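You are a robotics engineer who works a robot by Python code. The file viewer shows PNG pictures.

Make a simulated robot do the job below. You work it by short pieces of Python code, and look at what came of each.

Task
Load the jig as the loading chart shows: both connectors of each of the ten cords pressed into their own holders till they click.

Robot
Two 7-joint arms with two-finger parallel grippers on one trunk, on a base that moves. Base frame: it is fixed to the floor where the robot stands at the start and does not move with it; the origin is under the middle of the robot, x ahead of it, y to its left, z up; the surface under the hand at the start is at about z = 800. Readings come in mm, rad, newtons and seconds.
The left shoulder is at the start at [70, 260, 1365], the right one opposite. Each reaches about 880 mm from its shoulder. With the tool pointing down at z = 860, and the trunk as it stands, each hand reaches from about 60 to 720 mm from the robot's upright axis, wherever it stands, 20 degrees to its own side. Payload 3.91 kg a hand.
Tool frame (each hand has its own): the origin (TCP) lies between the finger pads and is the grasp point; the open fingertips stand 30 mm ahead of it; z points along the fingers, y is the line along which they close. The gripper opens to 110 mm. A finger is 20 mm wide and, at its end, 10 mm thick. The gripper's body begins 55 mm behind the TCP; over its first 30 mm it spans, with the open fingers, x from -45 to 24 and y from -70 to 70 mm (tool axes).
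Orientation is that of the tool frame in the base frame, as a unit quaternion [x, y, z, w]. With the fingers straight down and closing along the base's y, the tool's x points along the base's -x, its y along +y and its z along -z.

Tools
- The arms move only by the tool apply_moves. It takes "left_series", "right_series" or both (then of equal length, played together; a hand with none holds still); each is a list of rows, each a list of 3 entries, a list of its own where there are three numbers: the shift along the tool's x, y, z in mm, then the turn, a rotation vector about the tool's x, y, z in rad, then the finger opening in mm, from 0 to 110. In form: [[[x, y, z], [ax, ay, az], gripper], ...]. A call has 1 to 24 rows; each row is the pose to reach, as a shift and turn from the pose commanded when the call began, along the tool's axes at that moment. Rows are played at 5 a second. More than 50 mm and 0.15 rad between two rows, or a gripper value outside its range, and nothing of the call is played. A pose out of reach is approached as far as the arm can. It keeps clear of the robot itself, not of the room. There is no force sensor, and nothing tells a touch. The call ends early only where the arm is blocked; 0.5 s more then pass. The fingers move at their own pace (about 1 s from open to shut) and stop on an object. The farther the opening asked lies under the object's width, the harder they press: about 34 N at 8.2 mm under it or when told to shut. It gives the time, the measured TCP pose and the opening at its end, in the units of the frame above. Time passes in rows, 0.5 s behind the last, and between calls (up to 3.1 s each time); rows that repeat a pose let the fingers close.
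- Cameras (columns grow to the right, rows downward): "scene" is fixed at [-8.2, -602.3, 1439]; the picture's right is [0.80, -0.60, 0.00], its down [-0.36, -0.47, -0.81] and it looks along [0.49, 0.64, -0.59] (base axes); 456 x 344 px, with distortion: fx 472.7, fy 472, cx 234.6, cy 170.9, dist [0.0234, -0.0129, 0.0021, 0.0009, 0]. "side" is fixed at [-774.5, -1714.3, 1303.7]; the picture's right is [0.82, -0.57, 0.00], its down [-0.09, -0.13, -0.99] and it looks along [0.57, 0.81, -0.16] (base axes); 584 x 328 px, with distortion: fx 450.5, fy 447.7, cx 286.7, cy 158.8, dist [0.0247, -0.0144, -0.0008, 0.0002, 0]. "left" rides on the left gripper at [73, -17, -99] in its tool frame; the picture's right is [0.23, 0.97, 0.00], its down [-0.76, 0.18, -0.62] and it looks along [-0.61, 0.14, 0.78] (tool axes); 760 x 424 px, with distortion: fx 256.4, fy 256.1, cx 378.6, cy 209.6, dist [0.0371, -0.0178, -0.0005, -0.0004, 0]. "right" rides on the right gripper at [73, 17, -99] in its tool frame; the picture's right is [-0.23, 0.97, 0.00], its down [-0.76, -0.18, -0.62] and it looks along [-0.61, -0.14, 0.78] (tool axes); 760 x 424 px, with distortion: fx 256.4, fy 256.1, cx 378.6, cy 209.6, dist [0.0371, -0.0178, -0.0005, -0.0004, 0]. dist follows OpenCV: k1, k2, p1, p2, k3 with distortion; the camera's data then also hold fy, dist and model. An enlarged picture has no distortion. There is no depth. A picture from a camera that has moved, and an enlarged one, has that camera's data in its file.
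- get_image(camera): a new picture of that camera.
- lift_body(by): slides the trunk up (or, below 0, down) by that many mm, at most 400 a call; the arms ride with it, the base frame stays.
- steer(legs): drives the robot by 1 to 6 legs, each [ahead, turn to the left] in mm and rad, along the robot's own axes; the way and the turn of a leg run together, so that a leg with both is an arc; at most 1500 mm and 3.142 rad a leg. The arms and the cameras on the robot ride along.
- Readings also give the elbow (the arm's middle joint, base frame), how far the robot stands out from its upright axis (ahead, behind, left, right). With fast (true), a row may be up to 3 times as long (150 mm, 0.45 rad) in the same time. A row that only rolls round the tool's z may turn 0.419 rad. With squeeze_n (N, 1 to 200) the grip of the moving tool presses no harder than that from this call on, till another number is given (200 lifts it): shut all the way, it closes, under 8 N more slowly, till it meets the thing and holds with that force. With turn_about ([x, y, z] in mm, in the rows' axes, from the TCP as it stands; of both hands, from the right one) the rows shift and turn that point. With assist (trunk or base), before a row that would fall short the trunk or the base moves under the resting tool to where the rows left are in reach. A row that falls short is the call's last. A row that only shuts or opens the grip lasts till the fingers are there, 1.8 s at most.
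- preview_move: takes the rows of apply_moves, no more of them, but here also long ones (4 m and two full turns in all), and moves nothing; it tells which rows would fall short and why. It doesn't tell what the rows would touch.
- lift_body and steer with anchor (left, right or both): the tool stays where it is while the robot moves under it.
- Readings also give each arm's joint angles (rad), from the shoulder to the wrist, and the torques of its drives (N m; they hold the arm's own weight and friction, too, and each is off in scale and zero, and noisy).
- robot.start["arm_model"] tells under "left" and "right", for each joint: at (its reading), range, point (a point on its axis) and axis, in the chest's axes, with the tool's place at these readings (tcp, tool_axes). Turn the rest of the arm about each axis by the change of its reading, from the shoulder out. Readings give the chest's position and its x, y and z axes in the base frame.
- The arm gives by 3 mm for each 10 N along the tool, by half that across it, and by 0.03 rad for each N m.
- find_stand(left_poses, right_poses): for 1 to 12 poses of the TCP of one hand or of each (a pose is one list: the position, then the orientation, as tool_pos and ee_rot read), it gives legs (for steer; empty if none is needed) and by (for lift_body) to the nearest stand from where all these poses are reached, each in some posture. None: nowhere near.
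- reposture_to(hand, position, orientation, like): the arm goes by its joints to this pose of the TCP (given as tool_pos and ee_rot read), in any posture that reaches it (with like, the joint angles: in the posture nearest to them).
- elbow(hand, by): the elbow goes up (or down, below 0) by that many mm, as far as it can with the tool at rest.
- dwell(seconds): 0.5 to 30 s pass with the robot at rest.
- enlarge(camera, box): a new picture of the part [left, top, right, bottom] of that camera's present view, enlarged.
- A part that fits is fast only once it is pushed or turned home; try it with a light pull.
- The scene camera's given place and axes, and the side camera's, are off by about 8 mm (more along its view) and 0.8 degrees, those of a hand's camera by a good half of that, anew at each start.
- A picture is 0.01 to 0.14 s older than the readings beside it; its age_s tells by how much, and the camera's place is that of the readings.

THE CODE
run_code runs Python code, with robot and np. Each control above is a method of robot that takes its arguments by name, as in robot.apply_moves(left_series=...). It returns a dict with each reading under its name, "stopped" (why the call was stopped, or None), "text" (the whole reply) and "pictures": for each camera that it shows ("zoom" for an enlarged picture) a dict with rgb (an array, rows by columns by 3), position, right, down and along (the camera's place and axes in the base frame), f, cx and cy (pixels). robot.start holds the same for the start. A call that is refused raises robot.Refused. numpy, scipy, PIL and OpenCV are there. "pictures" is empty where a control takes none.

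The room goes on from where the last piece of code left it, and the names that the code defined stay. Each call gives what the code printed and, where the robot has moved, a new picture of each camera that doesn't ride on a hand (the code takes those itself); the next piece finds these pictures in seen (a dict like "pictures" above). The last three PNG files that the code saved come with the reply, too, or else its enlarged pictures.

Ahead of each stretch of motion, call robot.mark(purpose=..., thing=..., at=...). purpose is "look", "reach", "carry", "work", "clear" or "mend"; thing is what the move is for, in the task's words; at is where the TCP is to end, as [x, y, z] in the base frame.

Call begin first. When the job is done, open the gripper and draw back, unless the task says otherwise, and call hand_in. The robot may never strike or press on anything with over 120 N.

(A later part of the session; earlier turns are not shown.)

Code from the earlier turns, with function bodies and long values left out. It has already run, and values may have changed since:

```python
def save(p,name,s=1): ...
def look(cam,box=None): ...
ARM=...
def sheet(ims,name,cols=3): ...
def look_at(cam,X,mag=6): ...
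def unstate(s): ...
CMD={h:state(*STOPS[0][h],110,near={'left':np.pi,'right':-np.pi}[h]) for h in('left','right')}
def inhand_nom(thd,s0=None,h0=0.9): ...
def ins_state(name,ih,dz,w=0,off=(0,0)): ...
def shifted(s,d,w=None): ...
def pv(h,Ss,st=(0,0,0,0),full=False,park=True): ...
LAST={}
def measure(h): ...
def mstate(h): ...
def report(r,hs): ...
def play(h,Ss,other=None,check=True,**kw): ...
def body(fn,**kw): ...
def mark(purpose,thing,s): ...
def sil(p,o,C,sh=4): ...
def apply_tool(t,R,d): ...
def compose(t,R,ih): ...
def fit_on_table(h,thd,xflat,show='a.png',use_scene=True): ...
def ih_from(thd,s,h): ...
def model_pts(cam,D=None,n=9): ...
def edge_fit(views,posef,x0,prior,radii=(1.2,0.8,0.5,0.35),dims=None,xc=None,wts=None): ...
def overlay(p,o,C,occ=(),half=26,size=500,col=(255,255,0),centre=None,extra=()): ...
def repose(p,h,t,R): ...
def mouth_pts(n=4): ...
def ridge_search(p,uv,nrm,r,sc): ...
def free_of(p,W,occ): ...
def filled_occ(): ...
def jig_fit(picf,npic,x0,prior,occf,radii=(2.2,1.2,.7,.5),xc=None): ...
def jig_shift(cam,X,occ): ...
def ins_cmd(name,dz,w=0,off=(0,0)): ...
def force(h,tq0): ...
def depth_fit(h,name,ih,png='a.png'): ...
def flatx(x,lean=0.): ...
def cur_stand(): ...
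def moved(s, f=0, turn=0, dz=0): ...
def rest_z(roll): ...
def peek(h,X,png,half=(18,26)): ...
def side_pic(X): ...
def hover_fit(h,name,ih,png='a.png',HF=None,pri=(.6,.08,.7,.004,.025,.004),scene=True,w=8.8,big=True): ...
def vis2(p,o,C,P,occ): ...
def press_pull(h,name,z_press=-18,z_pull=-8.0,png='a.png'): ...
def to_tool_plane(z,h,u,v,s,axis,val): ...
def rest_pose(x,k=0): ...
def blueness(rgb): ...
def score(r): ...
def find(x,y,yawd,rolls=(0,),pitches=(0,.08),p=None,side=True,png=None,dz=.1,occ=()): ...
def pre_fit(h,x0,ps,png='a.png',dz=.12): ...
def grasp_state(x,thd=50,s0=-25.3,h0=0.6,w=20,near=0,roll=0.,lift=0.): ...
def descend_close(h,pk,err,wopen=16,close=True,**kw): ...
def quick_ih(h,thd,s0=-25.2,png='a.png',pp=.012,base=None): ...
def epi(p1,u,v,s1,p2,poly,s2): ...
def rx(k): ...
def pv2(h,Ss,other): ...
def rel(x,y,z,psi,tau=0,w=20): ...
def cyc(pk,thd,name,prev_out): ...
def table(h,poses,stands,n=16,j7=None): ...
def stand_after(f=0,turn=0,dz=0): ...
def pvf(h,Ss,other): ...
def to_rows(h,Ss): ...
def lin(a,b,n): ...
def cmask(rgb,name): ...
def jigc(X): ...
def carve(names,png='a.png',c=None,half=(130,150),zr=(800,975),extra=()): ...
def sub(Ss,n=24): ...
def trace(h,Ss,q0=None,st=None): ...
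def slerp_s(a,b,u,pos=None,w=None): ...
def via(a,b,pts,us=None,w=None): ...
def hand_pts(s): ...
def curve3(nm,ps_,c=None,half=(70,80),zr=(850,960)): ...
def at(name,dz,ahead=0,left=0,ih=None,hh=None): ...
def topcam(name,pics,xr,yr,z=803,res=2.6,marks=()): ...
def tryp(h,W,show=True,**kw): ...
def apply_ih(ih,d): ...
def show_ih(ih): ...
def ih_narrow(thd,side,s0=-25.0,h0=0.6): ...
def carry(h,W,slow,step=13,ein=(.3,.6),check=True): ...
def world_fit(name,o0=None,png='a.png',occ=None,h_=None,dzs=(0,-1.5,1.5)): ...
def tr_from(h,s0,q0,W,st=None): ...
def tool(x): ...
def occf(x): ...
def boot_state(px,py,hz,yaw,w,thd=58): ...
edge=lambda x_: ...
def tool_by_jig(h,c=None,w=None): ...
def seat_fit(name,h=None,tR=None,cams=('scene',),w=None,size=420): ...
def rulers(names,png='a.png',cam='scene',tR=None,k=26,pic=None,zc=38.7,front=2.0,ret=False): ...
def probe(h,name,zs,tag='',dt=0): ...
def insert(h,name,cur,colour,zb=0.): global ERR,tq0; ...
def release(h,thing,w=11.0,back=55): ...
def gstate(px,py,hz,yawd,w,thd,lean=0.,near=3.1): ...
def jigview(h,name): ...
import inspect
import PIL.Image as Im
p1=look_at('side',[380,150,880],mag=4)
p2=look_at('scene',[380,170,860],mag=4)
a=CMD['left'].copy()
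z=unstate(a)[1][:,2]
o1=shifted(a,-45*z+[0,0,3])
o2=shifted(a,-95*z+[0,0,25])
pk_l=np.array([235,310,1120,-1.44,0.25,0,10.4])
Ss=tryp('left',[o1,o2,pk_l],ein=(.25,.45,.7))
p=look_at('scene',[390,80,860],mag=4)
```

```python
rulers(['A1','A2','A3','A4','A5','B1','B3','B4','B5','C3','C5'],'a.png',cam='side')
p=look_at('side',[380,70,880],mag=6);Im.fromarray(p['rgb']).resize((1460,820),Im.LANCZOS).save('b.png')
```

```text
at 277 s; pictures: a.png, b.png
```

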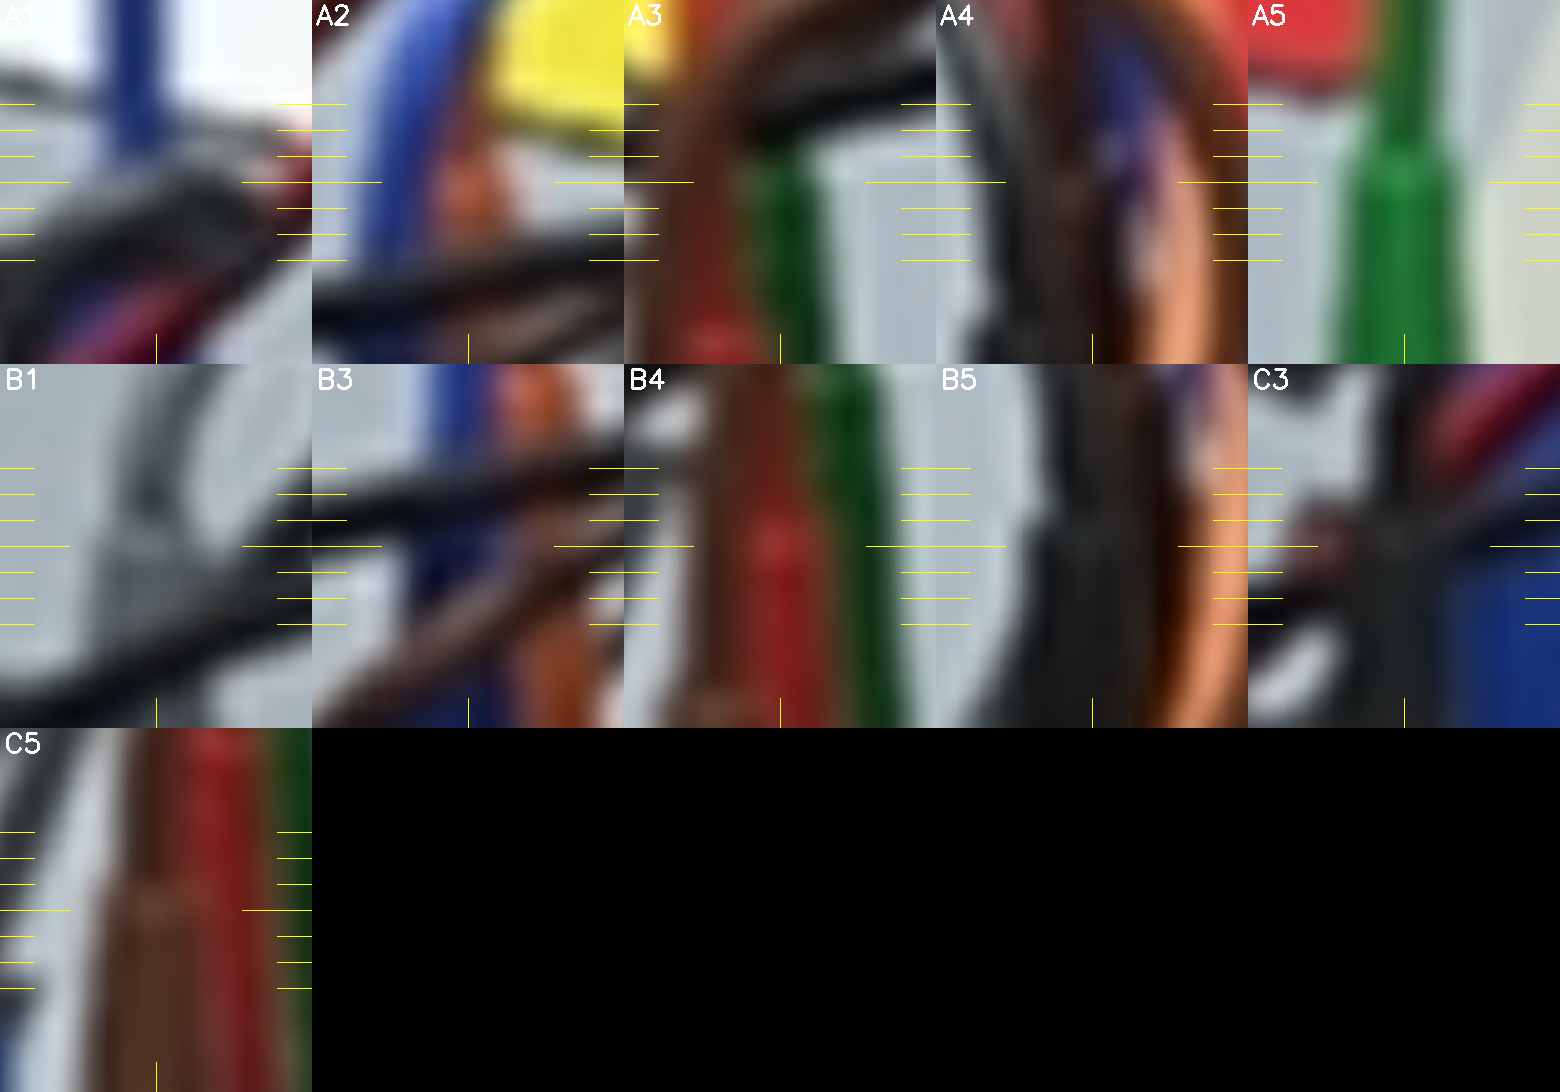

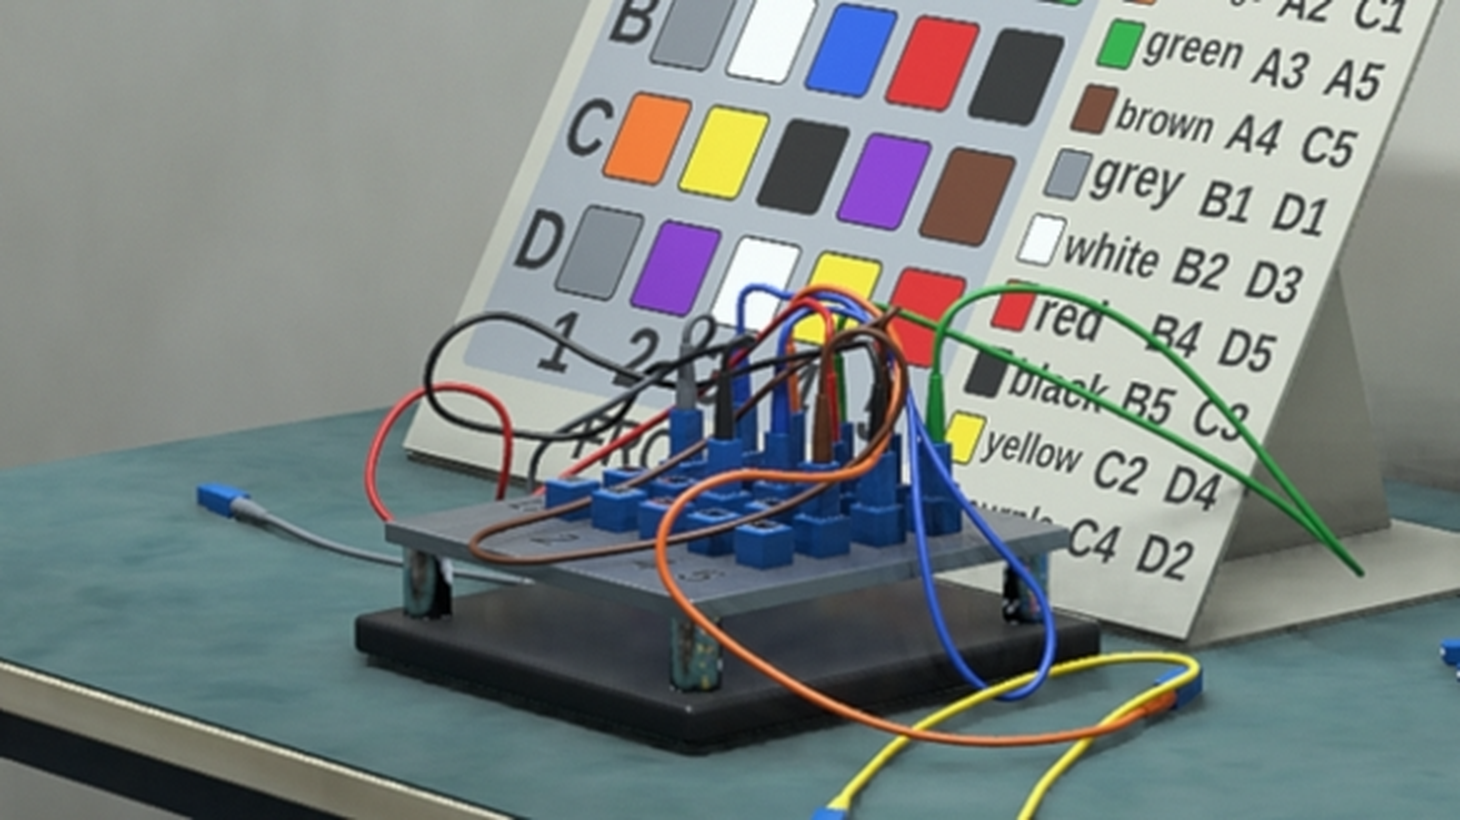

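```python
h='right'
IH=inhand_nom(50,-24.8,0.0)
def G(x,y,yd,thd=50,near=-1.5): return grasp_state([x,y,np.radians(yd),0,0.03,0],thd=thd,s0=-24.8,near=near)
poses={'w1':G(697,-15,75),'w2':G(727,-22,75),'p1':G(567,-63,151,near=-.5),'p2':G(552,-90,151,near=-.5),'y1':G(272,-140,-140,near=.7),'y2':G(283,-225,-130,near=.7),'or':G(473,-42,45,near=-2.3),
 'B2':at('B2',-18),'B2f':at('B2',5,-60),'D3':at('D3',-18),'D3u':at('D3',60,-25),'C1':at('C1',0),'D2u':at('D2',60,-25),'D4':at('D4',0)}
print({k:np.round(v[:6],2).tolist() for k,v in poses.items()})
print(list(poses))
b=cur_stand();print(b)
for tn in(0.25,0.45):
  for f in(0,60,120,180,240):
    for cz in(1245,):
      st=(b[0]+f*np.cos(tn),b[1]+f*np.sin(tn),tn,cz)
      m,Q=table(h,list(poses.values()),[st],n=10);print(tn,f,cz,np.round(st[:2]),' '.join('%5.2f'%v for v in m[0]))
```

```text
{'w1': [692.59, -31.45, 807.28, -1.83, -0.67, 0.0], 'w2': [722.59, -38.45, 807.28, -1.83, -0.67, 0.0], 'p1': [581.89, -71.25, 807.28, -0.51, -0.67, 0.0], 'p2': [566.89, -98.25, 807.28, -0.51, -0.67, 0.0], 'y1': [285.04, -129.06, 807.28, 0.7, -0.67, 0.0], 'y2': [293.94, -211.96, 807.28, 0.87, -0.67, 0.0], 'or': [460.96, -54.04, 807.28, -2.36, -0.67, 0.0], 'B2': [385.34, 86.84, 859.75, 0.13, 0.87, 0.0], 'B2f': [325.85, 79.09, 882.75, 0.13, 0.87, 0.0], 'D3': [340.83, 56.84, 859.75, 0.13, 0.87, 0.0], 'D3u': [316.04, 53.61, 937.75, 0.13, 0.87, 0.0], 'C1': [358.44, 107.54, 877.75, 0.13, 0.87, 0.0], 'D2u': [312.94, 77.41, 937.75, 0.13, 0.87, 0.0], 'D4': [343.93, 33.04, 877.75, 0.13, 0.87, 0.0]}
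['w1', 'w2', 'p1', 'p2', 'y1', 'y2', 'or', 'B2', 'B2f', 'D3', 'D3u', 'C1', 'D2u', 'D4']
[-222.    -41.7     0.01]
0.25 0 1245 [-222.  -42.] -1.00 -1.00 -1.00 -1.00  0.05  0.10  0.84  0.48  0.02  0.08  0.14  0.07 -0.01  0.11
0.25 60 1245 [-164.  -27.] -1.00 -1.00 -1.00 -1.00  0.18  0.11  0.78  0.30  0.14 -1.00 -1.00 -0.07 -1.00 -0.10
0.25 120 1245 [-106.  -12.]  0.15 -1.00 -1.00 -1.00  0.24  0.18  0.57 -1.00 -1.00 -1.00 -1.00 -1.00 -1.00  0.02
0.25 180 1245 [-48.   3.]  0.80  0.65 -1.00  0.00  0.27  0.14  0.40  0.04 -1.00 -1.00 -1.00 -1.00 -1.00 -1.00
0.25 240 1245 [11. 18.]  0.84  0.82  0.33  0.35  0.28  0.23  0.24 -1.00 -1.00 -1.00 -1.00 -1.00 -1.00 -1.00
0.45 0 1245 [-222.  -42.] -1.00 -1.00 -1.00 -1.00  0.16  0.07  0.81  0.15  0.17  0.26  0.03  0.27  0.02  0.24
0.45 60 1245 [-168.  -16.] -1.00 -1.00 -1.00 -1.00  0.20  0.17  0.61  0.03  0.01  0.07 -1.00 -0.02 -1.00  0.09
0.45 120 1245 [-114.   10.]  0.74  0.39 -1.00 -1.00  0.25  0.14  0.43  0.09 -1.00 -1.00 -1.00 -1.00 -1.00 -1.00
0.45 180 1245 [-60.  37.]  0.89  0.75  0.12  0.24  0.25  0.17  0.28 -1.00 -1.00 -1.00 -1.00 -1.00 -1.00 -1.00
0.45 240 1245 [-6. 63.]  0.93  0.89  0.38  0.37  0.25  0.16  0.16 -1.00 -1.00 -1.00 -1.00 -1.00 -1.00 -1.00
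at 277 s; pictures: none, as the robot has not moved
```

```python
import time;t0=time.time()
ins=[poses[k] for k in('B2','B2f','D3','D3u','C1','D2u','D4')]
S=[(x,y,tn,cz) for x in(-320,-260,-200) for y in(-50,40) for tn in(0,0.25,0.5) for cz in(1180,1280,1380)]
m,Q=table(h,ins,S,n=6);mm=m.min(1)
for i in np.argsort(-mm)[:22]: print(S[i],' '.join('%5.2f'%v for v in m[i]),np.round(Q[i,2],2))
print(time.time()-t0);print(ARM[h]['rng'])
```

```text
(-260, 40, 0.25, 1380)  0.60  0.59  0.68  0.54  0.55  0.52  0.60 [ 0.94  0.38 -1.88  1.55  0.07 -1.26 -1.27]
(-320, 40, 0.5, 1380)  0.66  0.71  0.51  0.60  0.79  0.48  0.42 [ 1.1   0.59 -2.05  1.6  -0.26 -1.21 -0.7 ]
(-200, 40, 0, 1380)  0.33  0.41  0.41  0.50  0.34  0.37  0.52 [ 0.52  0.11 -1.49  1.44  0.75 -1.07 -2.45]
(-260, -50, 0.25, 1380)  0.35  0.44  0.41  0.52  0.32  0.46  0.54 [ 1.02  0.11 -1.89  1.31 -0.41 -1.22 -0.79]
(-260, 40, 0, 1380)  0.26  0.35  0.43  0.51  0.27  0.28  0.34 [ 0.79  0.13 -1.66  1.31  0.21 -1.08 -1.75]
(-320, 40, 0, 1280)  0.25  0.40  0.38  0.44  0.26  0.37  0.41 [ 1.22  0.08 -1.81  1.36 -0.58 -1.01 -0.86]
(-320, 40, 0.25, 1380)  0.56  0.65  0.25  0.73  0.48  0.68  0.70 [ 1.27  0.16 -2.32  1.35 -0.47 -0.98 -0.36]
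(-200, 40, 0.25, 1380)  0.41  0.51  0.51  0.36  0.58  0.25  0.52 [ 0.99  0.34 -2.06  1.69  0.04 -1.42 -1.07]
(-320, -50, 0.5, 1380)  0.66  0.61  0.76  0.24  0.59  0.55  0.74 [ 0.81  0.46 -1.58  1.43  0.1  -1.25 -1.4 ]
(-320, -50, 0.25, 1380)  0.29  0.28  0.29  0.23  0.29  0.41  0.41 [ 1.18 -0.01 -2.14  1.09 -0.55 -0.93 -0.47]
(-320, 40, 0, 1180)  0.30  0.29  0.36  0.25  0.27  0.21  0.38 [ 1.45  0.06 -1.78  1.51 -1.02 -0.94 -0.43]
(-320, 40, 0.25, 1280)  0.64  0.62  0.74  0.29  0.56  0.19  0.76 [ 1.04  0.44 -1.54  1.64 -0.59 -1.24 -0.97]
(-260, 40, 0.25, 1180)  0.18  0.19  0.19  0.20  0.19  0.17  0.31 [ 1.77  0.01 -2.33  1.98 -1.28 -0.86  0.64]
(-320, 40, 0, 1380)  0.17  0.31  0.25  0.43  0.18  0.33  0.43 [ 1.15 -0.05 -2.14  1.06 -0.32 -0.84 -0.8 ]
(-320, -50, 0.25, 1280)  0.41  0.41  0.41  0.24  0.21  0.16  0.58 [ 1.27  0.11 -1.84  1.36 -0.89 -1.07 -0.41]
(-320, -50, 0.25, 1180)  0.41  0.23  0.22  0.20  0.25  0.16  0.33 [ 1.54  0.05 -1.92  1.52 -1.24 -0.88  0.03]
(-260, 40, 0, 1280)  0.33  0.45  0.44  0.21  0.32  0.14  0.56 [ 1.11  0.14 -1.7   1.57 -0.67 -1.23 -0.87]
(-260, 40, 0.5, 1380)  0.73  0.14  0.55  0.42  0.67  0.40  0.49 [ 0.94  0.62 -2.01  1.75  0.32 -1.39 -1.25]
(-320, -50, 0.5, 1180)  0.21  0.15  0.21  0.14  0.19  0.19  0.13 [ 1.75  0.18 -2.31  1.83 -1.26 -0.78  0.56]
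(-260, 40, 0.25, 1280)  0.67  0.17  0.56  0.13  0.55  0.12  0.56 [ 0.82  0.47 -1.53  1.83  0.31 -1.44 -1.83]
(-320, 40, 0.5, 1180)  0.33  0.11  0.16  0.12  0.16  0.13  0.16 [ 1.75  0.4  -2.34  2.05 -1.3  -0.94  0.58]
(-260, 40, 0, 1180)  0.33  0.15  0.21  0.17  0.18  0.10  0.09 [ 1.65 -0.09 -2.09  1.72 -1.15 -0.86  0.14]
2.4220855236053467
[[-1.15  2.97]
 [-0.4   2.57]
 [-2.57  2.57]
 [ 0.03  2.51]
 [-1.47  1.47]
 [-2.01  2.01]
 [-3.    3.  ]]
at 277 s; pictures: none, as the robot has not moved
```

```python
print(list(poses))
for tn in(0.3,0.45):
  for cz in(1378,1310):
    for f in(-100,-50,0,150,200,250):
      st=(b[0]+f*np.cos(tn),b[1]+f*np.sin(tn),tn,cz)
      m,Q=table(h,list(poses.values()),[st],n=24);print(tn,'%4d'%f,cz,np.round(st[:2]),' '.join('%5.2f'%v for v in m[0]),'j6',np.round(Q[0,[7,9,12],5],2))
```

```text
['w1', 'w2', 'p1', 'p2', 'y1', 'y2', 'or', 'B2', 'B2f', 'D3', 'D3u', 'C1', 'D2u', 'D4']
0.3 -100 1378 [-318.  -71.] -1.00 -1.00 -1.00 -1.00 -1.00 -1.00  0.37  0.31  0.43  0.45  0.54  0.31  0.48  0.53 j6 [-0.94 -1.13 -1.37]
0.3  -50 1378 [-270.  -56.] -1.00 -1.00 -1.00 -1.00 -1.00 -1.00  0.72  0.41  0.48  0.51  0.53  0.39  0.51  0.57 j6 [-1.12 -1.26 -1.5 ]
0.3    0 1378 [-222.  -42.] -1.00 -1.00 -1.00 -1.00 -1.00 -1.00  0.85  0.47  0.50  0.54  0.39  0.43  0.38  0.58 j6 [-1.27 -1.39 -1.63]
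0.3  150 1378 [-79.   3.] -1.00 -1.00 -1.00 -1.00  0.22  0.23  0.82  0.36  0.17  0.24  0.01  0.27  0.00  0.21 j6 [-1.65 -1.76 -2.01]
0.3  200 1378 [-31.  17.]  0.54 -1.00 -1.00 -1.00  0.27  0.25  0.70  0.24  0.04  0.12 -1.00  0.15 -1.00  0.08 j6 [-1.77 -1.88 -2.01]
0.3  250 1378 [17. 32.]  0.89  0.69  0.06  0.20  0.25  0.24  0.60  0.12 -1.00  0.00 -1.00  0.03 -1.00 -1.00 j6 [-1.89 -2.   -2.01]
0.3 -100 1310 [-318.  -71.] -1.00 -1.00 -1.00 -1.00 -1.00 -1.00  0.69  0.40  0.47  0.52  0.26  0.33  0.48  0.59 j6 [-1.15 -1.28 -1.51]
0.3  -50 1310 [-270.  -56.] -1.00 -1.00 -1.00 -1.00 -1.00 -1.00  0.84  0.48  0.28  0.56  0.35  0.43  0.12  0.60 j6 [-1.29 -1.4  -0.81]
0.3    0 1310 [-222.  -42.] -1.00 -1.00 -1.00 -1.00  0.01  0.10  0.94  0.53  0.39  0.48  0.25  0.43  0.00  0.45 j6 [-1.42 -1.53 -0.76]
0.3  150 1310 [-79.   3.]  0.46 -1.00 -1.00 -1.00  0.20  0.21  0.61  0.16  0.02  0.10 -1.00  0.10 -1.00  0.07 j6 [-1.85 -1.91 -0.89]
0.3  200 1310 [-31.  17.]  0.87  0.66 -1.00  0.05  0.25  0.24  0.48  0.10 -1.00 -1.00 -1.00  0.00 -1.00 -1.00 j6 [-1.91 -0.84 -0.63]
0.3  250 1310 [17. 32.]  0.95  0.91  0.36  0.41  0.28  0.23  0.38 -1.00 -1.00 -1.00 -1.00 -1.00 -1.00 -1.00 j6 [-0.88 -2.01 -0.92]
0.45 -100 1378 [-312.  -85.] -1.00 -1.00 -1.00 -1.00 -1.00 -1.00  0.79  0.50  0.58  0.61  0.55  0.49  0.57  0.69 j6 [-1.08 -1.24 -1.44]
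0.45  -50 1378 [-267.  -63.] -1.00 -1.00 -1.00 -1.00 -1.00 -1.00  0.95  0.59  0.57  0.62  0.42  0.54  0.41  0.65 j6 [-1.24 -1.3  -1.59]
0.45    0 1378 [-222.  -42.] -1.00 -1.00 -1.00 -1.00  0.13  0.16  1.05  0.64  0.45  0.56  0.01  0.56  0.30  0.50 j6 [-1.36 -1.45 -1.71]
0.45  150 1378 [-87.  24.] -1.00 -1.00 -1.00 -1.00  0.31  0.27  0.74  0.28  0.08  0.17 -1.00  0.19 -1.00  0.14 j6 [-1.72 -1.84 -0.68]
0.45  200 1378 [-42.  45.]  0.75  0.47 -1.00  0.05  0.30  0.26  0.64  0.17 -1.00  0.05 -1.00  0.06 -1.00  0.01 j6 [-1.84 -1.96 -2.01]
0.45  250 1378 [ 3. 67.]  1.02  0.80  0.30  0.40  0.33  0.29  0.57  0.05 -1.00 -1.00 -1.00 -1.00 -1.00 -1.00 j6 [-1.95 -2.01 -0.29]
0.45 -100 1310 [-312.  -85.] -1.00 -1.00 -1.00 -1.00 -1.00 -1.00  0.94  0.58  0.57  0.65  0.20  0.54  0.19  0.63 j6 [-1.25 -1.35 -0.78]
0.45  -50 1310 [-267.  -63.] -1.00 -1.00 -1.00 -1.00 -1.00  0.11  1.06  0.64  0.16  0.52  0.27  0.56  0.13  0.48 j6 [-1.36 -1.49 -0.72]
0.45    0 1310 [-222.  -42.] -1.00 -1.00 -1.00 -1.00  0.19  0.17  0.97  0.52  0.29  0.39  0.02  0.40  0.16  0.37 j6 [-1.48 -1.62 -1.85]
0.45  150 1310 [-87.  24.]  0.72  0.41 -1.00 -1.00  0.24  0.22  0.53  0.15 -1.00  0.03 -1.00  0.04 -1.00  0.00 j6 [-1.85 -1.98 -0.69]
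0.45  200 1310 [-42.  45.]  0.97  0.83  0.14  0.26  0.31  0.24  0.42  0.03 -1.00 -1.00 -1.00 -1.00 -1.00 -1.00 j6 [-1.98 -0.92 -0.7 ]
0.45  250 1310 [ 3. 67.]  1.01  0.98  0.42  0.43  0.30  0.23  0.34 -1.00 -1.00 -1.00 -1.00 -1.00 -1.00 -1.00 j6 [-0.65 -2.01 -0.73]
at 277 s; pictures: none, as the robot has not moved
```

```python
def arc_stand(d,tn,b=None):
    b=b or cur_stand();ch=d*np.sinc(tn/2/np.pi);a=b[2]+tn/2;return (b[0]+ch*np.cos(a),b[1]+ch*np.sin(a),b[2]+tn,LAST['chest position'][2])
b=tuple(cur_stand())
for d,tn in((225,.44),(240,.5)):
    s1=arc_stand(d,tn)
    for f in(0,-150,-230,-290):
        st=(s1[0]+f*np.cos(s1[2]),s1[1]+f*np.sin(s1[2]),s1[2],s1[3]);m,Q=table(h,list(poses.values()),[st],n=24);print(d,tn,'%4d'%f,np.round(st[:2]),' '.join('%5.2f'%v for v in m[0]),'j6',np.round(Q[0,[7,9,12],5],2))
wall=lambda P:(735+(150-P[:,1])*0.13-P[:,0]).min()
for k in('w1','w2','p1','p2'): print(k,wall(hand_pts(poses[k])))
p=look('scene');pr=look('right');save(pr,'a.png',2)
p=look_at('side',[700,-100,820],mag=5);Im.fromarray(p['rgb']).resize((1460,820),Im.LANCZOS).save('b.png')
```

```text
225 0.44    0 [-5. 10.]  0.97  0.80  0.23  0.39  0.34  0.29  0.58  0.10 -1.00 -1.00 -1.00  0.01 -1.00 -1.00 j6 [-1.91 -0.74 -0.69]
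225 0.44 -150 [-140.  -56.] -1.00 -1.00 -1.00 -1.00  0.26  0.23  0.92  0.46  0.25  0.33  0.10  0.35  0.10  0.29 j6 [-1.55 -1.68 -1.91]
225 0.44 -230 [-212.  -91.] -1.00 -1.00 -1.00 -1.00 -1.00  0.16  0.96  0.50  0.46  0.53  0.26  0.47  0.28  0.49 j6 [-1.35 -1.48 -1.73]
225 0.44 -290 [-266. -117.] -1.00 -1.00 -1.00 -1.00 -1.00 -1.00  0.83  0.44  0.48  0.53  0.43  0.41  0.44  0.60 j6 [-1.2  -1.34 -1.57]
240 0.5    0 [ 7. 20.]  1.07  0.95  0.47  0.52  0.35  0.25  0.55  0.03 -1.00 -1.00 -1.00 -1.00 -1.00 -1.00 j6 [-1.98 -0.66 -2.01]
240 0.5 -150 [-123.  -54.] -1.00 -1.00 -1.00 -1.00  0.29  0.28  0.83  0.37  0.18  0.25  0.00  0.28  0.01  0.21 j6 [-1.64 -1.75 -2.  ]
240 0.5 -230 [-193.  -93.] -1.00 -1.00 -1.00 -1.00  0.18  0.22  1.05  0.56  0.36  0.45  0.21  0.48  0.21  0.40 j6 [-1.44 -1.56 -1.79]
240 0.5 -290 [-245. -122.] -1.00 -1.00 -1.00 -1.00 -1.00  0.08  0.94  0.51  0.51  0.58  0.35  0.47  0.35  0.56 j6 [-1.29 -1.43 -1.66]
w1 7.398504632890194
w2 -21.691495367109837
p1 19.474308559818382
p2 37.98430855981837
at 277 s; pictures: a.png, b.png
```

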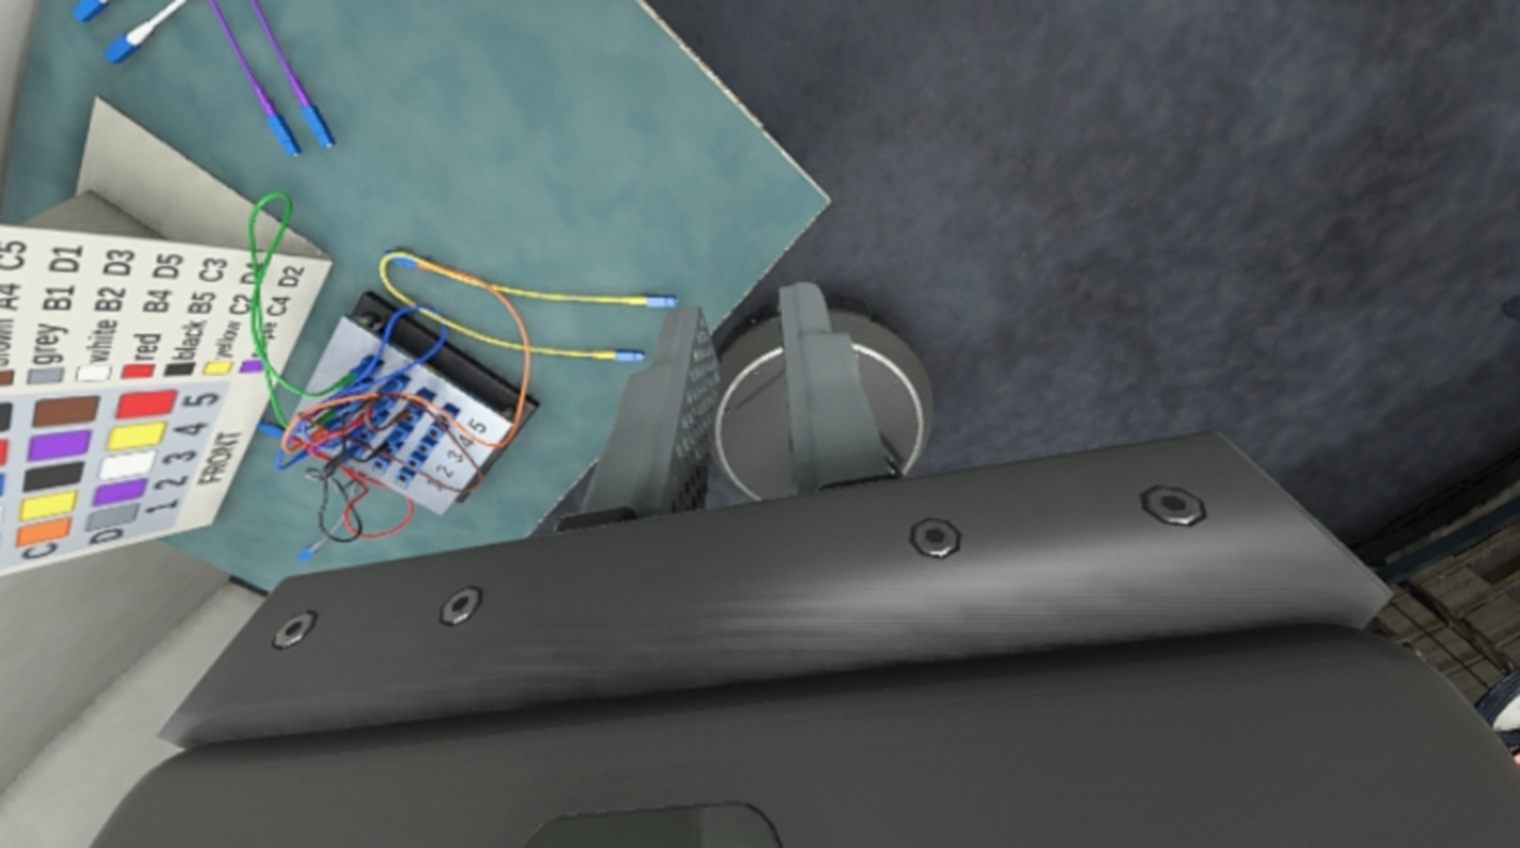

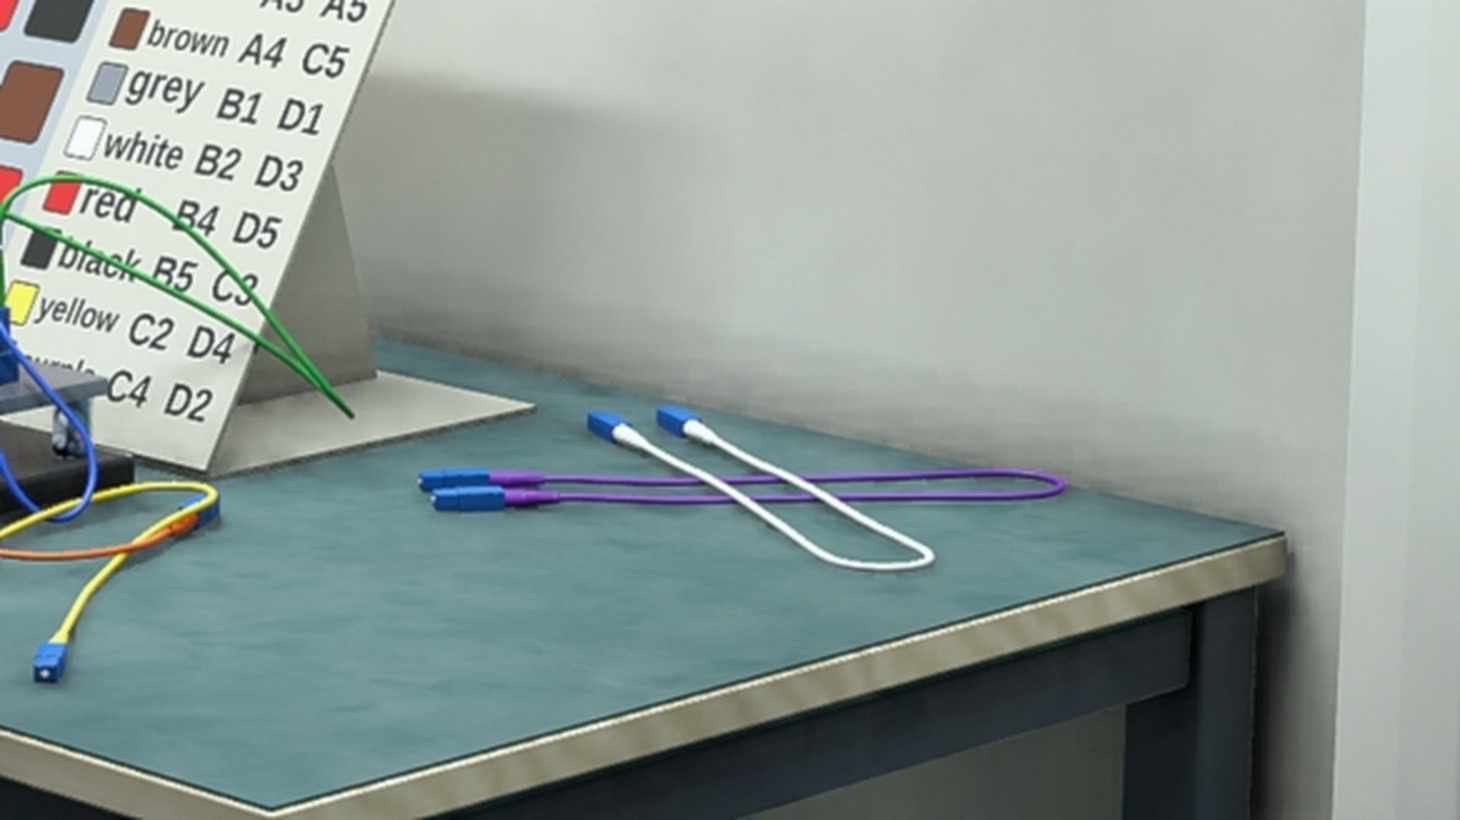

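```python
mark('reach','white connector for B2',poses['w1'])
r=body(robot.steer,legs=[[230,0.46]])
print(np.round(CMD['right'],2),np.round(CMD['left'],2))
save(look('right'),'a.png',2)
x,ps=find(697,-15,75,rolls=(0,1.57),png='b.png')
```

```text
base [3.2, 13.7, 0.479] chest [1.1, 11.7, 1377.9] None
[ 602.1   -11.08 1132.16   -0.03    0.15   -0.     20.  ] [ 251.87  530.25 1121.84   -0.98    0.25    0.     10.4 ]
conn [695.18 -18.15] yaw 72.6 dz 0.1 pitch 0.3 roll -1.5 [139, 139] 0.34
at 279 s; pictures: scene, side, a.png, b.png
```

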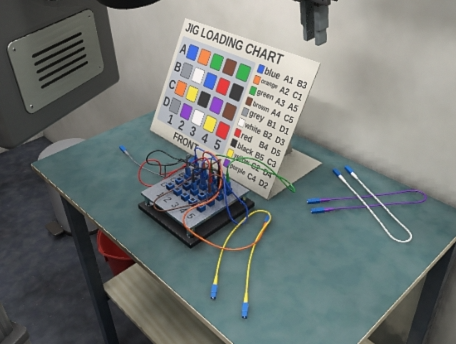

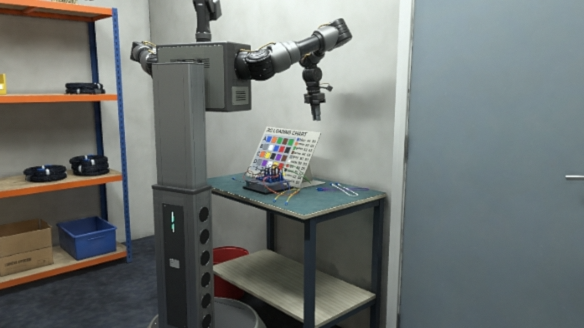

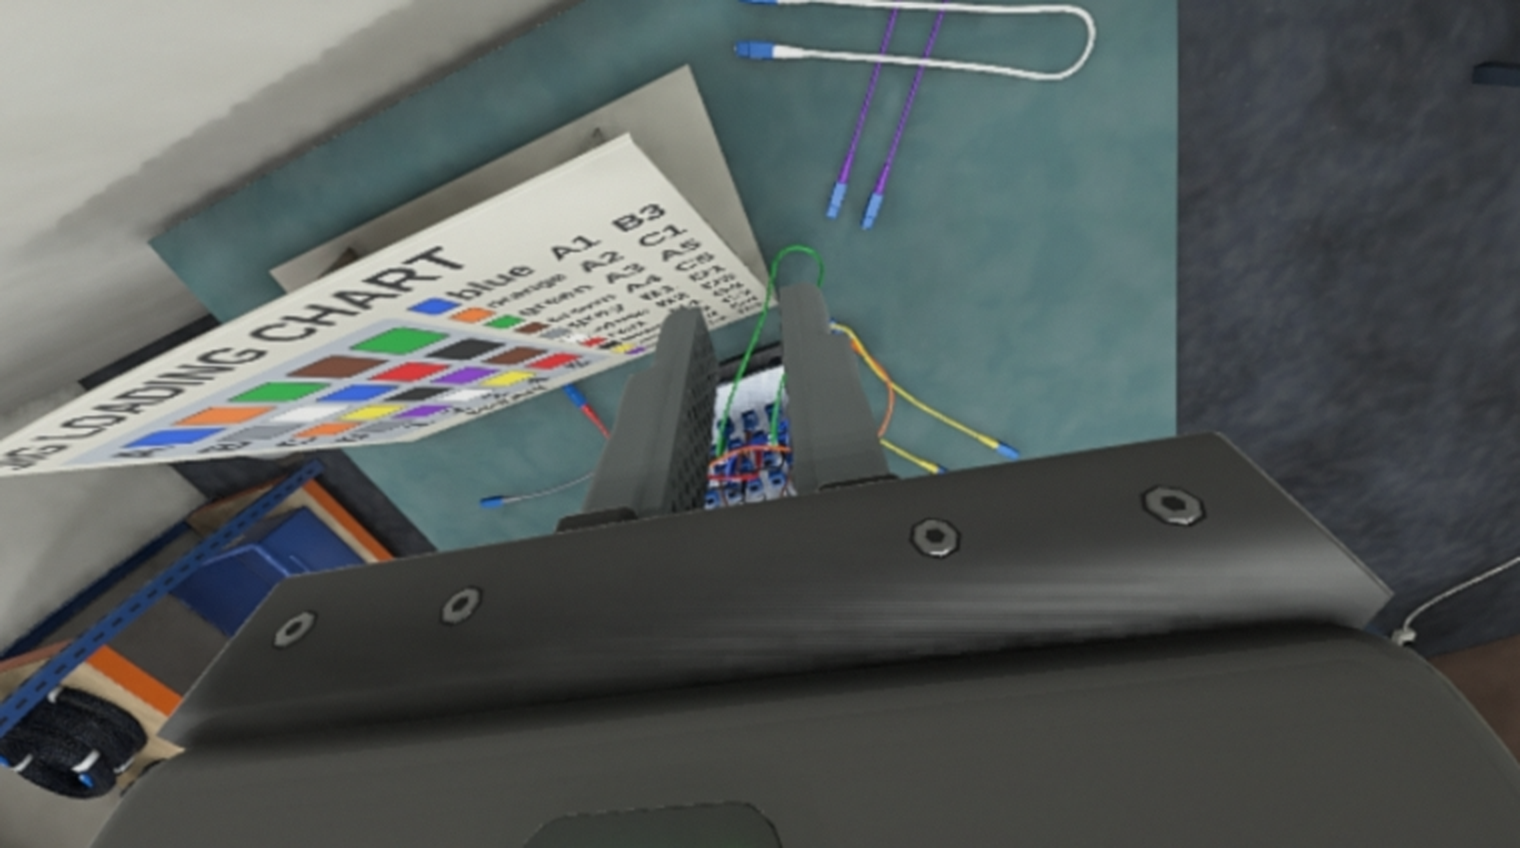

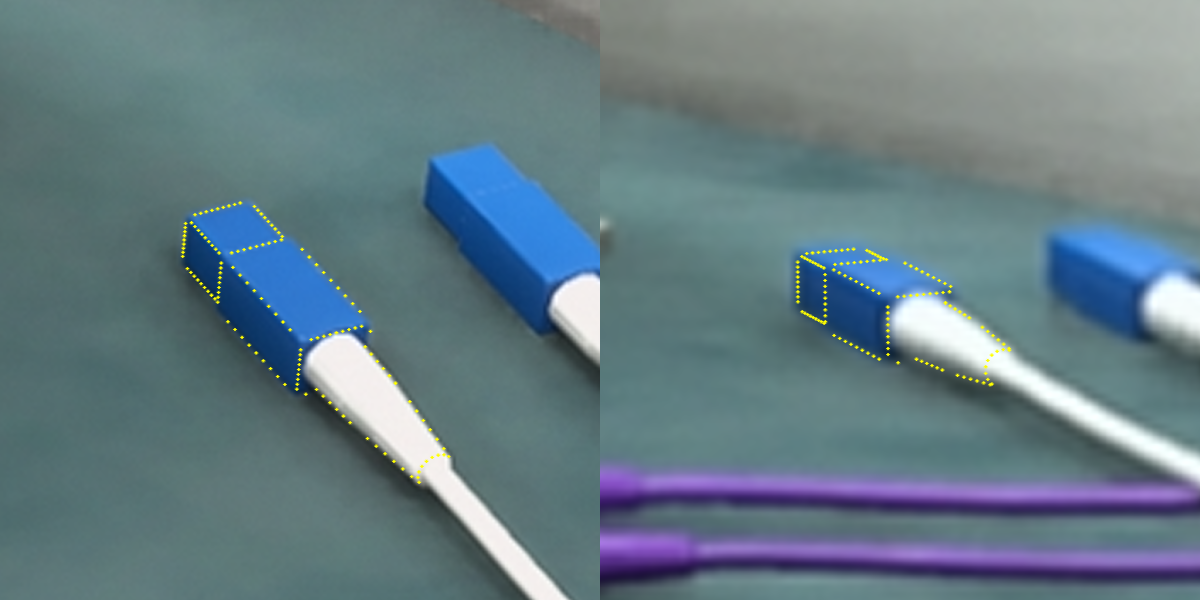

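```python
def unp(p,u,v,z):
    d=p['along']+p['right']*(u-p['cx'])/p['f']+p['down']*(v-p['cy'])/p['f'];return p['position']+d*(z-p['position'][2])/d[2]
p=look_at('scene',[740,-60,800],mag=3);save(p,'a.png',2)
xw=x.copy();xg=x.copy();xg[2]-=np.radians(4)
pk=grasp_state(xg,thd=50,s0=-24.8,near=-1.8);hv=shifted(pk,[0,0,20])
a=CMD[h]
W=[np.array([610,-95,1105,-0.6,-0.03,0,20]),np.array([650,-115,990,-1.45,-0.42,0,20]),np.array([678,-55,875,pk[3],pk[4],0,20]),hv]
Ss=tryp(h,W)
def chartd(P):
    # distance to the chart sheet (foot (505,0)..(450,420), leaning back 30 deg, top 1064)
    O=np.array([503,0,800.]);ey=np.array([-.129,.992,0]);eu=np.array([.992*.5,.129*.5,.866]);n=np.cross(ey,eu);d=P-O
    a_=np.clip(d@ey,0,420);b_=np.clip(d@eu,0,305);return np.linalg.norm(d-np.outer(a_,ey)-np.outer(b_,eu),axis=1).min()
def hand_dense(s):
    t,R=unstate(s);P=[[x_,y_,z_] for x_ in(-45,-10,24) for y_ in(-70,-35,0,35,70) for z_ in(-55,-85,-130)]+[[x_,y_,z_] for x_ in(55,95) for y_ in(-40,0,40) for z_ in(-85,-125)]+[[x_,y_,z_] for x_ in(-10,10) for y_ in(-22,22) for z_ in(30,0,-30)]+[[48*np.cos(a_),48*np.sin(a_),z_] for a_ in np.arange(8)*np.pi/4 for z_ in(-170,-220,-270)]
    return t+np.array(P)@R.T
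print([ (round(chartd(hand_dense(s))),round(wall(hand_dense(s)))) for s in Ss+[pk]])
print(p['cx'],p['cy'],p['f'])
```

```text
19 ok q3 max -1.97 j5 min -1.16 j6 min 0.07 j2 min 0.63 end [ 1.05  0.86 -1.97  1.26 -0.06  0.1   1.28]
[(80, 68), (79, 62), (82, 57), (87, 52), (91, 48), (94, 46), (98, 46), (101, 47), (105, 47), (110, 44), (114, 44), (113, 47), (107, 40), (101, 35), (82, 32), (61, 28), (53, 24), (53, 20), (53, 18), (60, 18)]
-151.5 171.7 1424.8
at 279 s; pictures: scene, side, a.png
```

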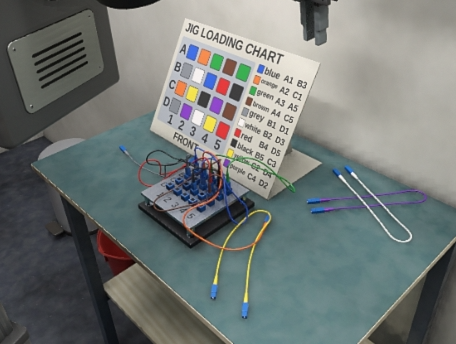

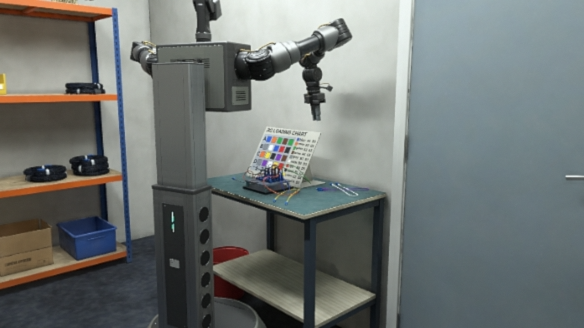

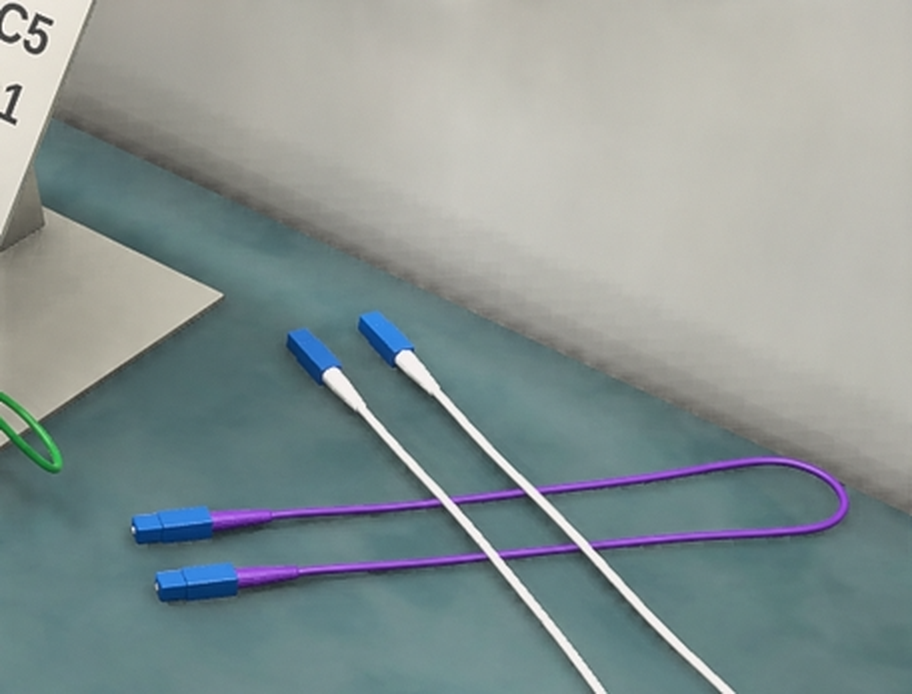

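```python
for u,v in((55,117),(400,278),(700,418),(900,510)): P=unp(p,u/2,v/2,799.7);print(np.round(P),wall(P[None]))
```

```text
[738. 163. 800.] -4.894406675795381
[760. -13. 800.] -4.186755245002701
[ 777. -143.  800.] -3.662859469175828
[ 787. -220.  800.] -4.0503255929641
at 279 s; pictures: none, as the robot has not moved
```

```python
mark('reach','white connector for B2',pk)
r=play(h,Ss)
x,err=pre_fit(h,xw,ps)
save(look('right'),'b.png',2)
```

```text
t=283.4 right tip [684.55 -38.79 822.79] err [-4.38 -4.7  -4.47] [-0.001, 0.008, -0.0131] w 19.5 q [ 1.    0.88 -1.88  1.26 -0.11  0.11  1.24] chest 1377.9
conn [695.22 -18.17] yaw 72.4 dz 0.1 pitch 0.5 roll -1.5 tool corr [ 0.66 -0.52  0.72] [129, 139] 0.4
err [-3.72 -5.21 -3.75] [-0.0004, 0.0068, -0.0135]
at 283 s; pictures: scene, side, a.png, b.png
```

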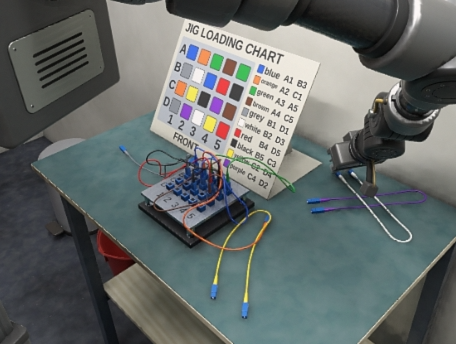

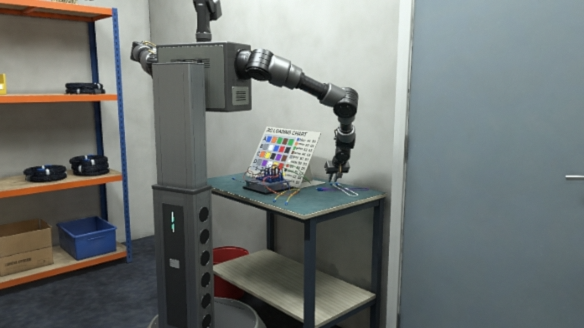

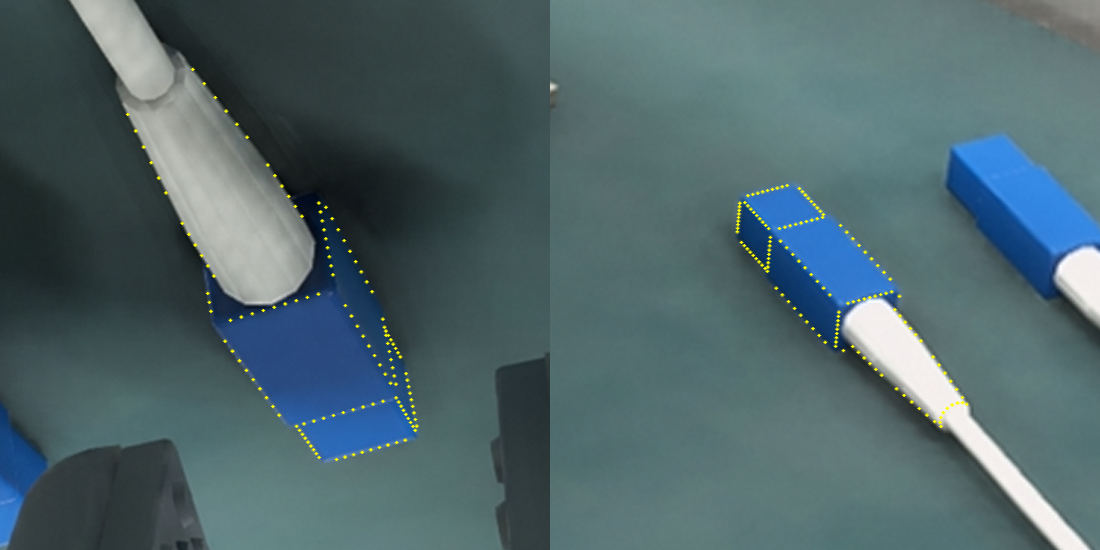

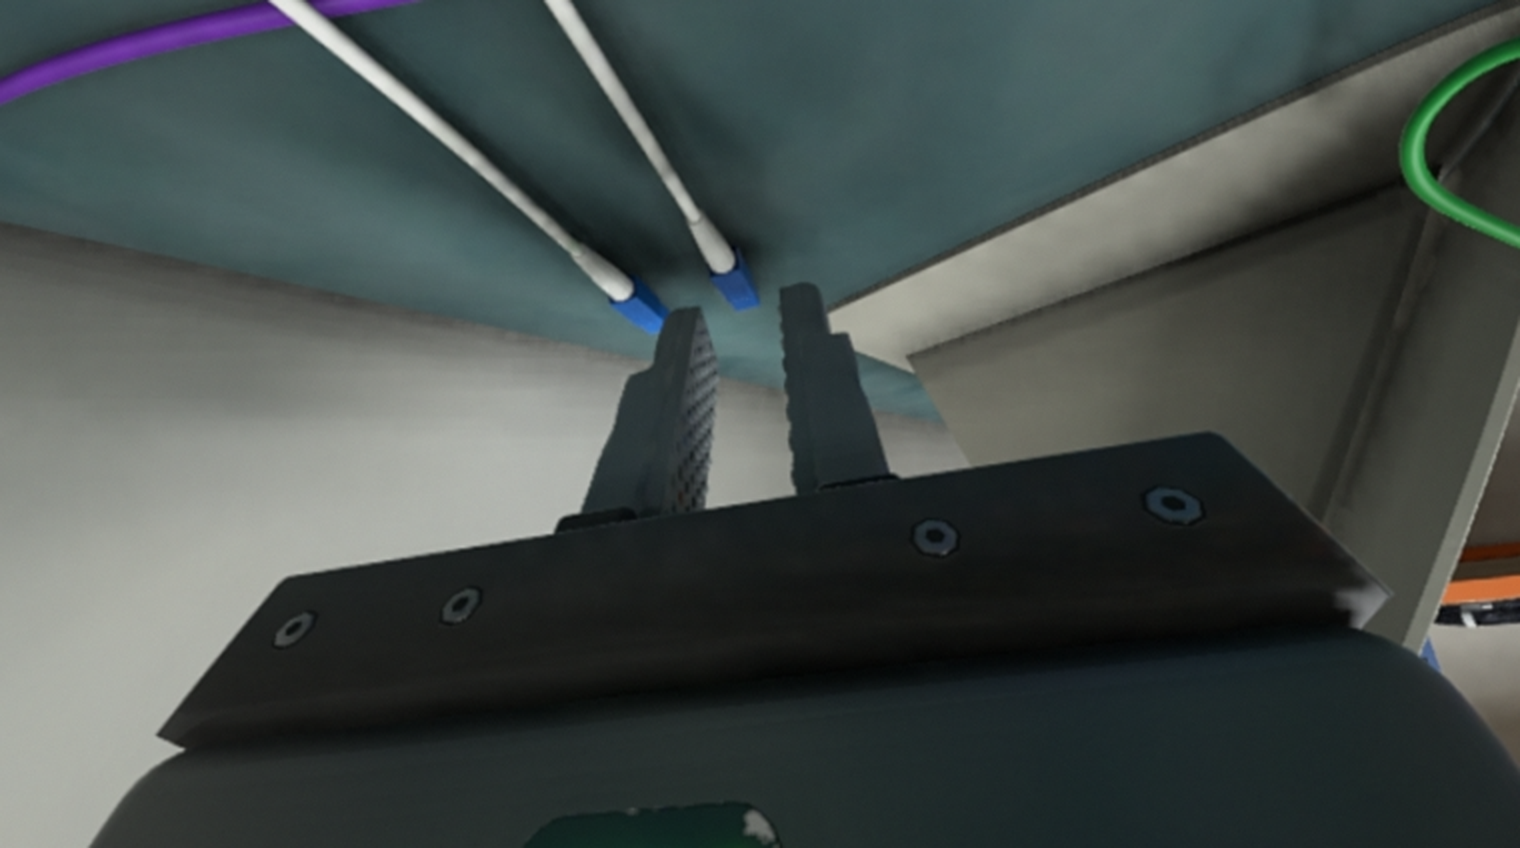

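```python
r=robot.preview_move(right_series=[[[0,0,0],[0,0,0],20]]);print(r['text']);print([k for k in r])
print(wall(hand_dense(mstate(h))) if 'mstate' in globals() else '')
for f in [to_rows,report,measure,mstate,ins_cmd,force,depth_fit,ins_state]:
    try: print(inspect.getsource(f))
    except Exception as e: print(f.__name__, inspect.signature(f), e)
```

```text
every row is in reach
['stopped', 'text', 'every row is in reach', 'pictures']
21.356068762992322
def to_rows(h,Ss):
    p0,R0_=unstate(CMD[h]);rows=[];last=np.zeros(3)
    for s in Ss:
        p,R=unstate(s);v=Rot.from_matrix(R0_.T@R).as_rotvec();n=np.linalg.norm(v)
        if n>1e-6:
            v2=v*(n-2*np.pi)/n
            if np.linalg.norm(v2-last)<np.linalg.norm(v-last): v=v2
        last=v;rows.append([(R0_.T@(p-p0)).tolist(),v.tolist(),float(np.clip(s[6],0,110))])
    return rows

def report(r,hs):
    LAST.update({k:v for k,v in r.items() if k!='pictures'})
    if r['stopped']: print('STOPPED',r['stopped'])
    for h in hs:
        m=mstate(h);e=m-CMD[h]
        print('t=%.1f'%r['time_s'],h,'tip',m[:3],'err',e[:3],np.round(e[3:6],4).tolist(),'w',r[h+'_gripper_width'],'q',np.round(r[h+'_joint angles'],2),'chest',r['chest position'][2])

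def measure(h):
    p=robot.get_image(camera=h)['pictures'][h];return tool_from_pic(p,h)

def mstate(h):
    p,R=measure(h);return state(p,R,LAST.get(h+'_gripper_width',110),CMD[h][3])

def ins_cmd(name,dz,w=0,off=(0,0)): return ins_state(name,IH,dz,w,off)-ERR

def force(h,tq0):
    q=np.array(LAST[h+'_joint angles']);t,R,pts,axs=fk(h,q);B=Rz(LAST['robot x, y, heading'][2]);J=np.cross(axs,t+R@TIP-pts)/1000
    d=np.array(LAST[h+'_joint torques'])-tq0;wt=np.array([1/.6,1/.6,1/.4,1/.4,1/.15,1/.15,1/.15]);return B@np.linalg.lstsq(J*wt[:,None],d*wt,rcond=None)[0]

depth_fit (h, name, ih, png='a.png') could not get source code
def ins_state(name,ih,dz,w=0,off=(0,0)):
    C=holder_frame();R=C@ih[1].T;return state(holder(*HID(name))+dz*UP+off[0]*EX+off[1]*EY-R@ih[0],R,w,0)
at 283 s; pictures: scene, side
```

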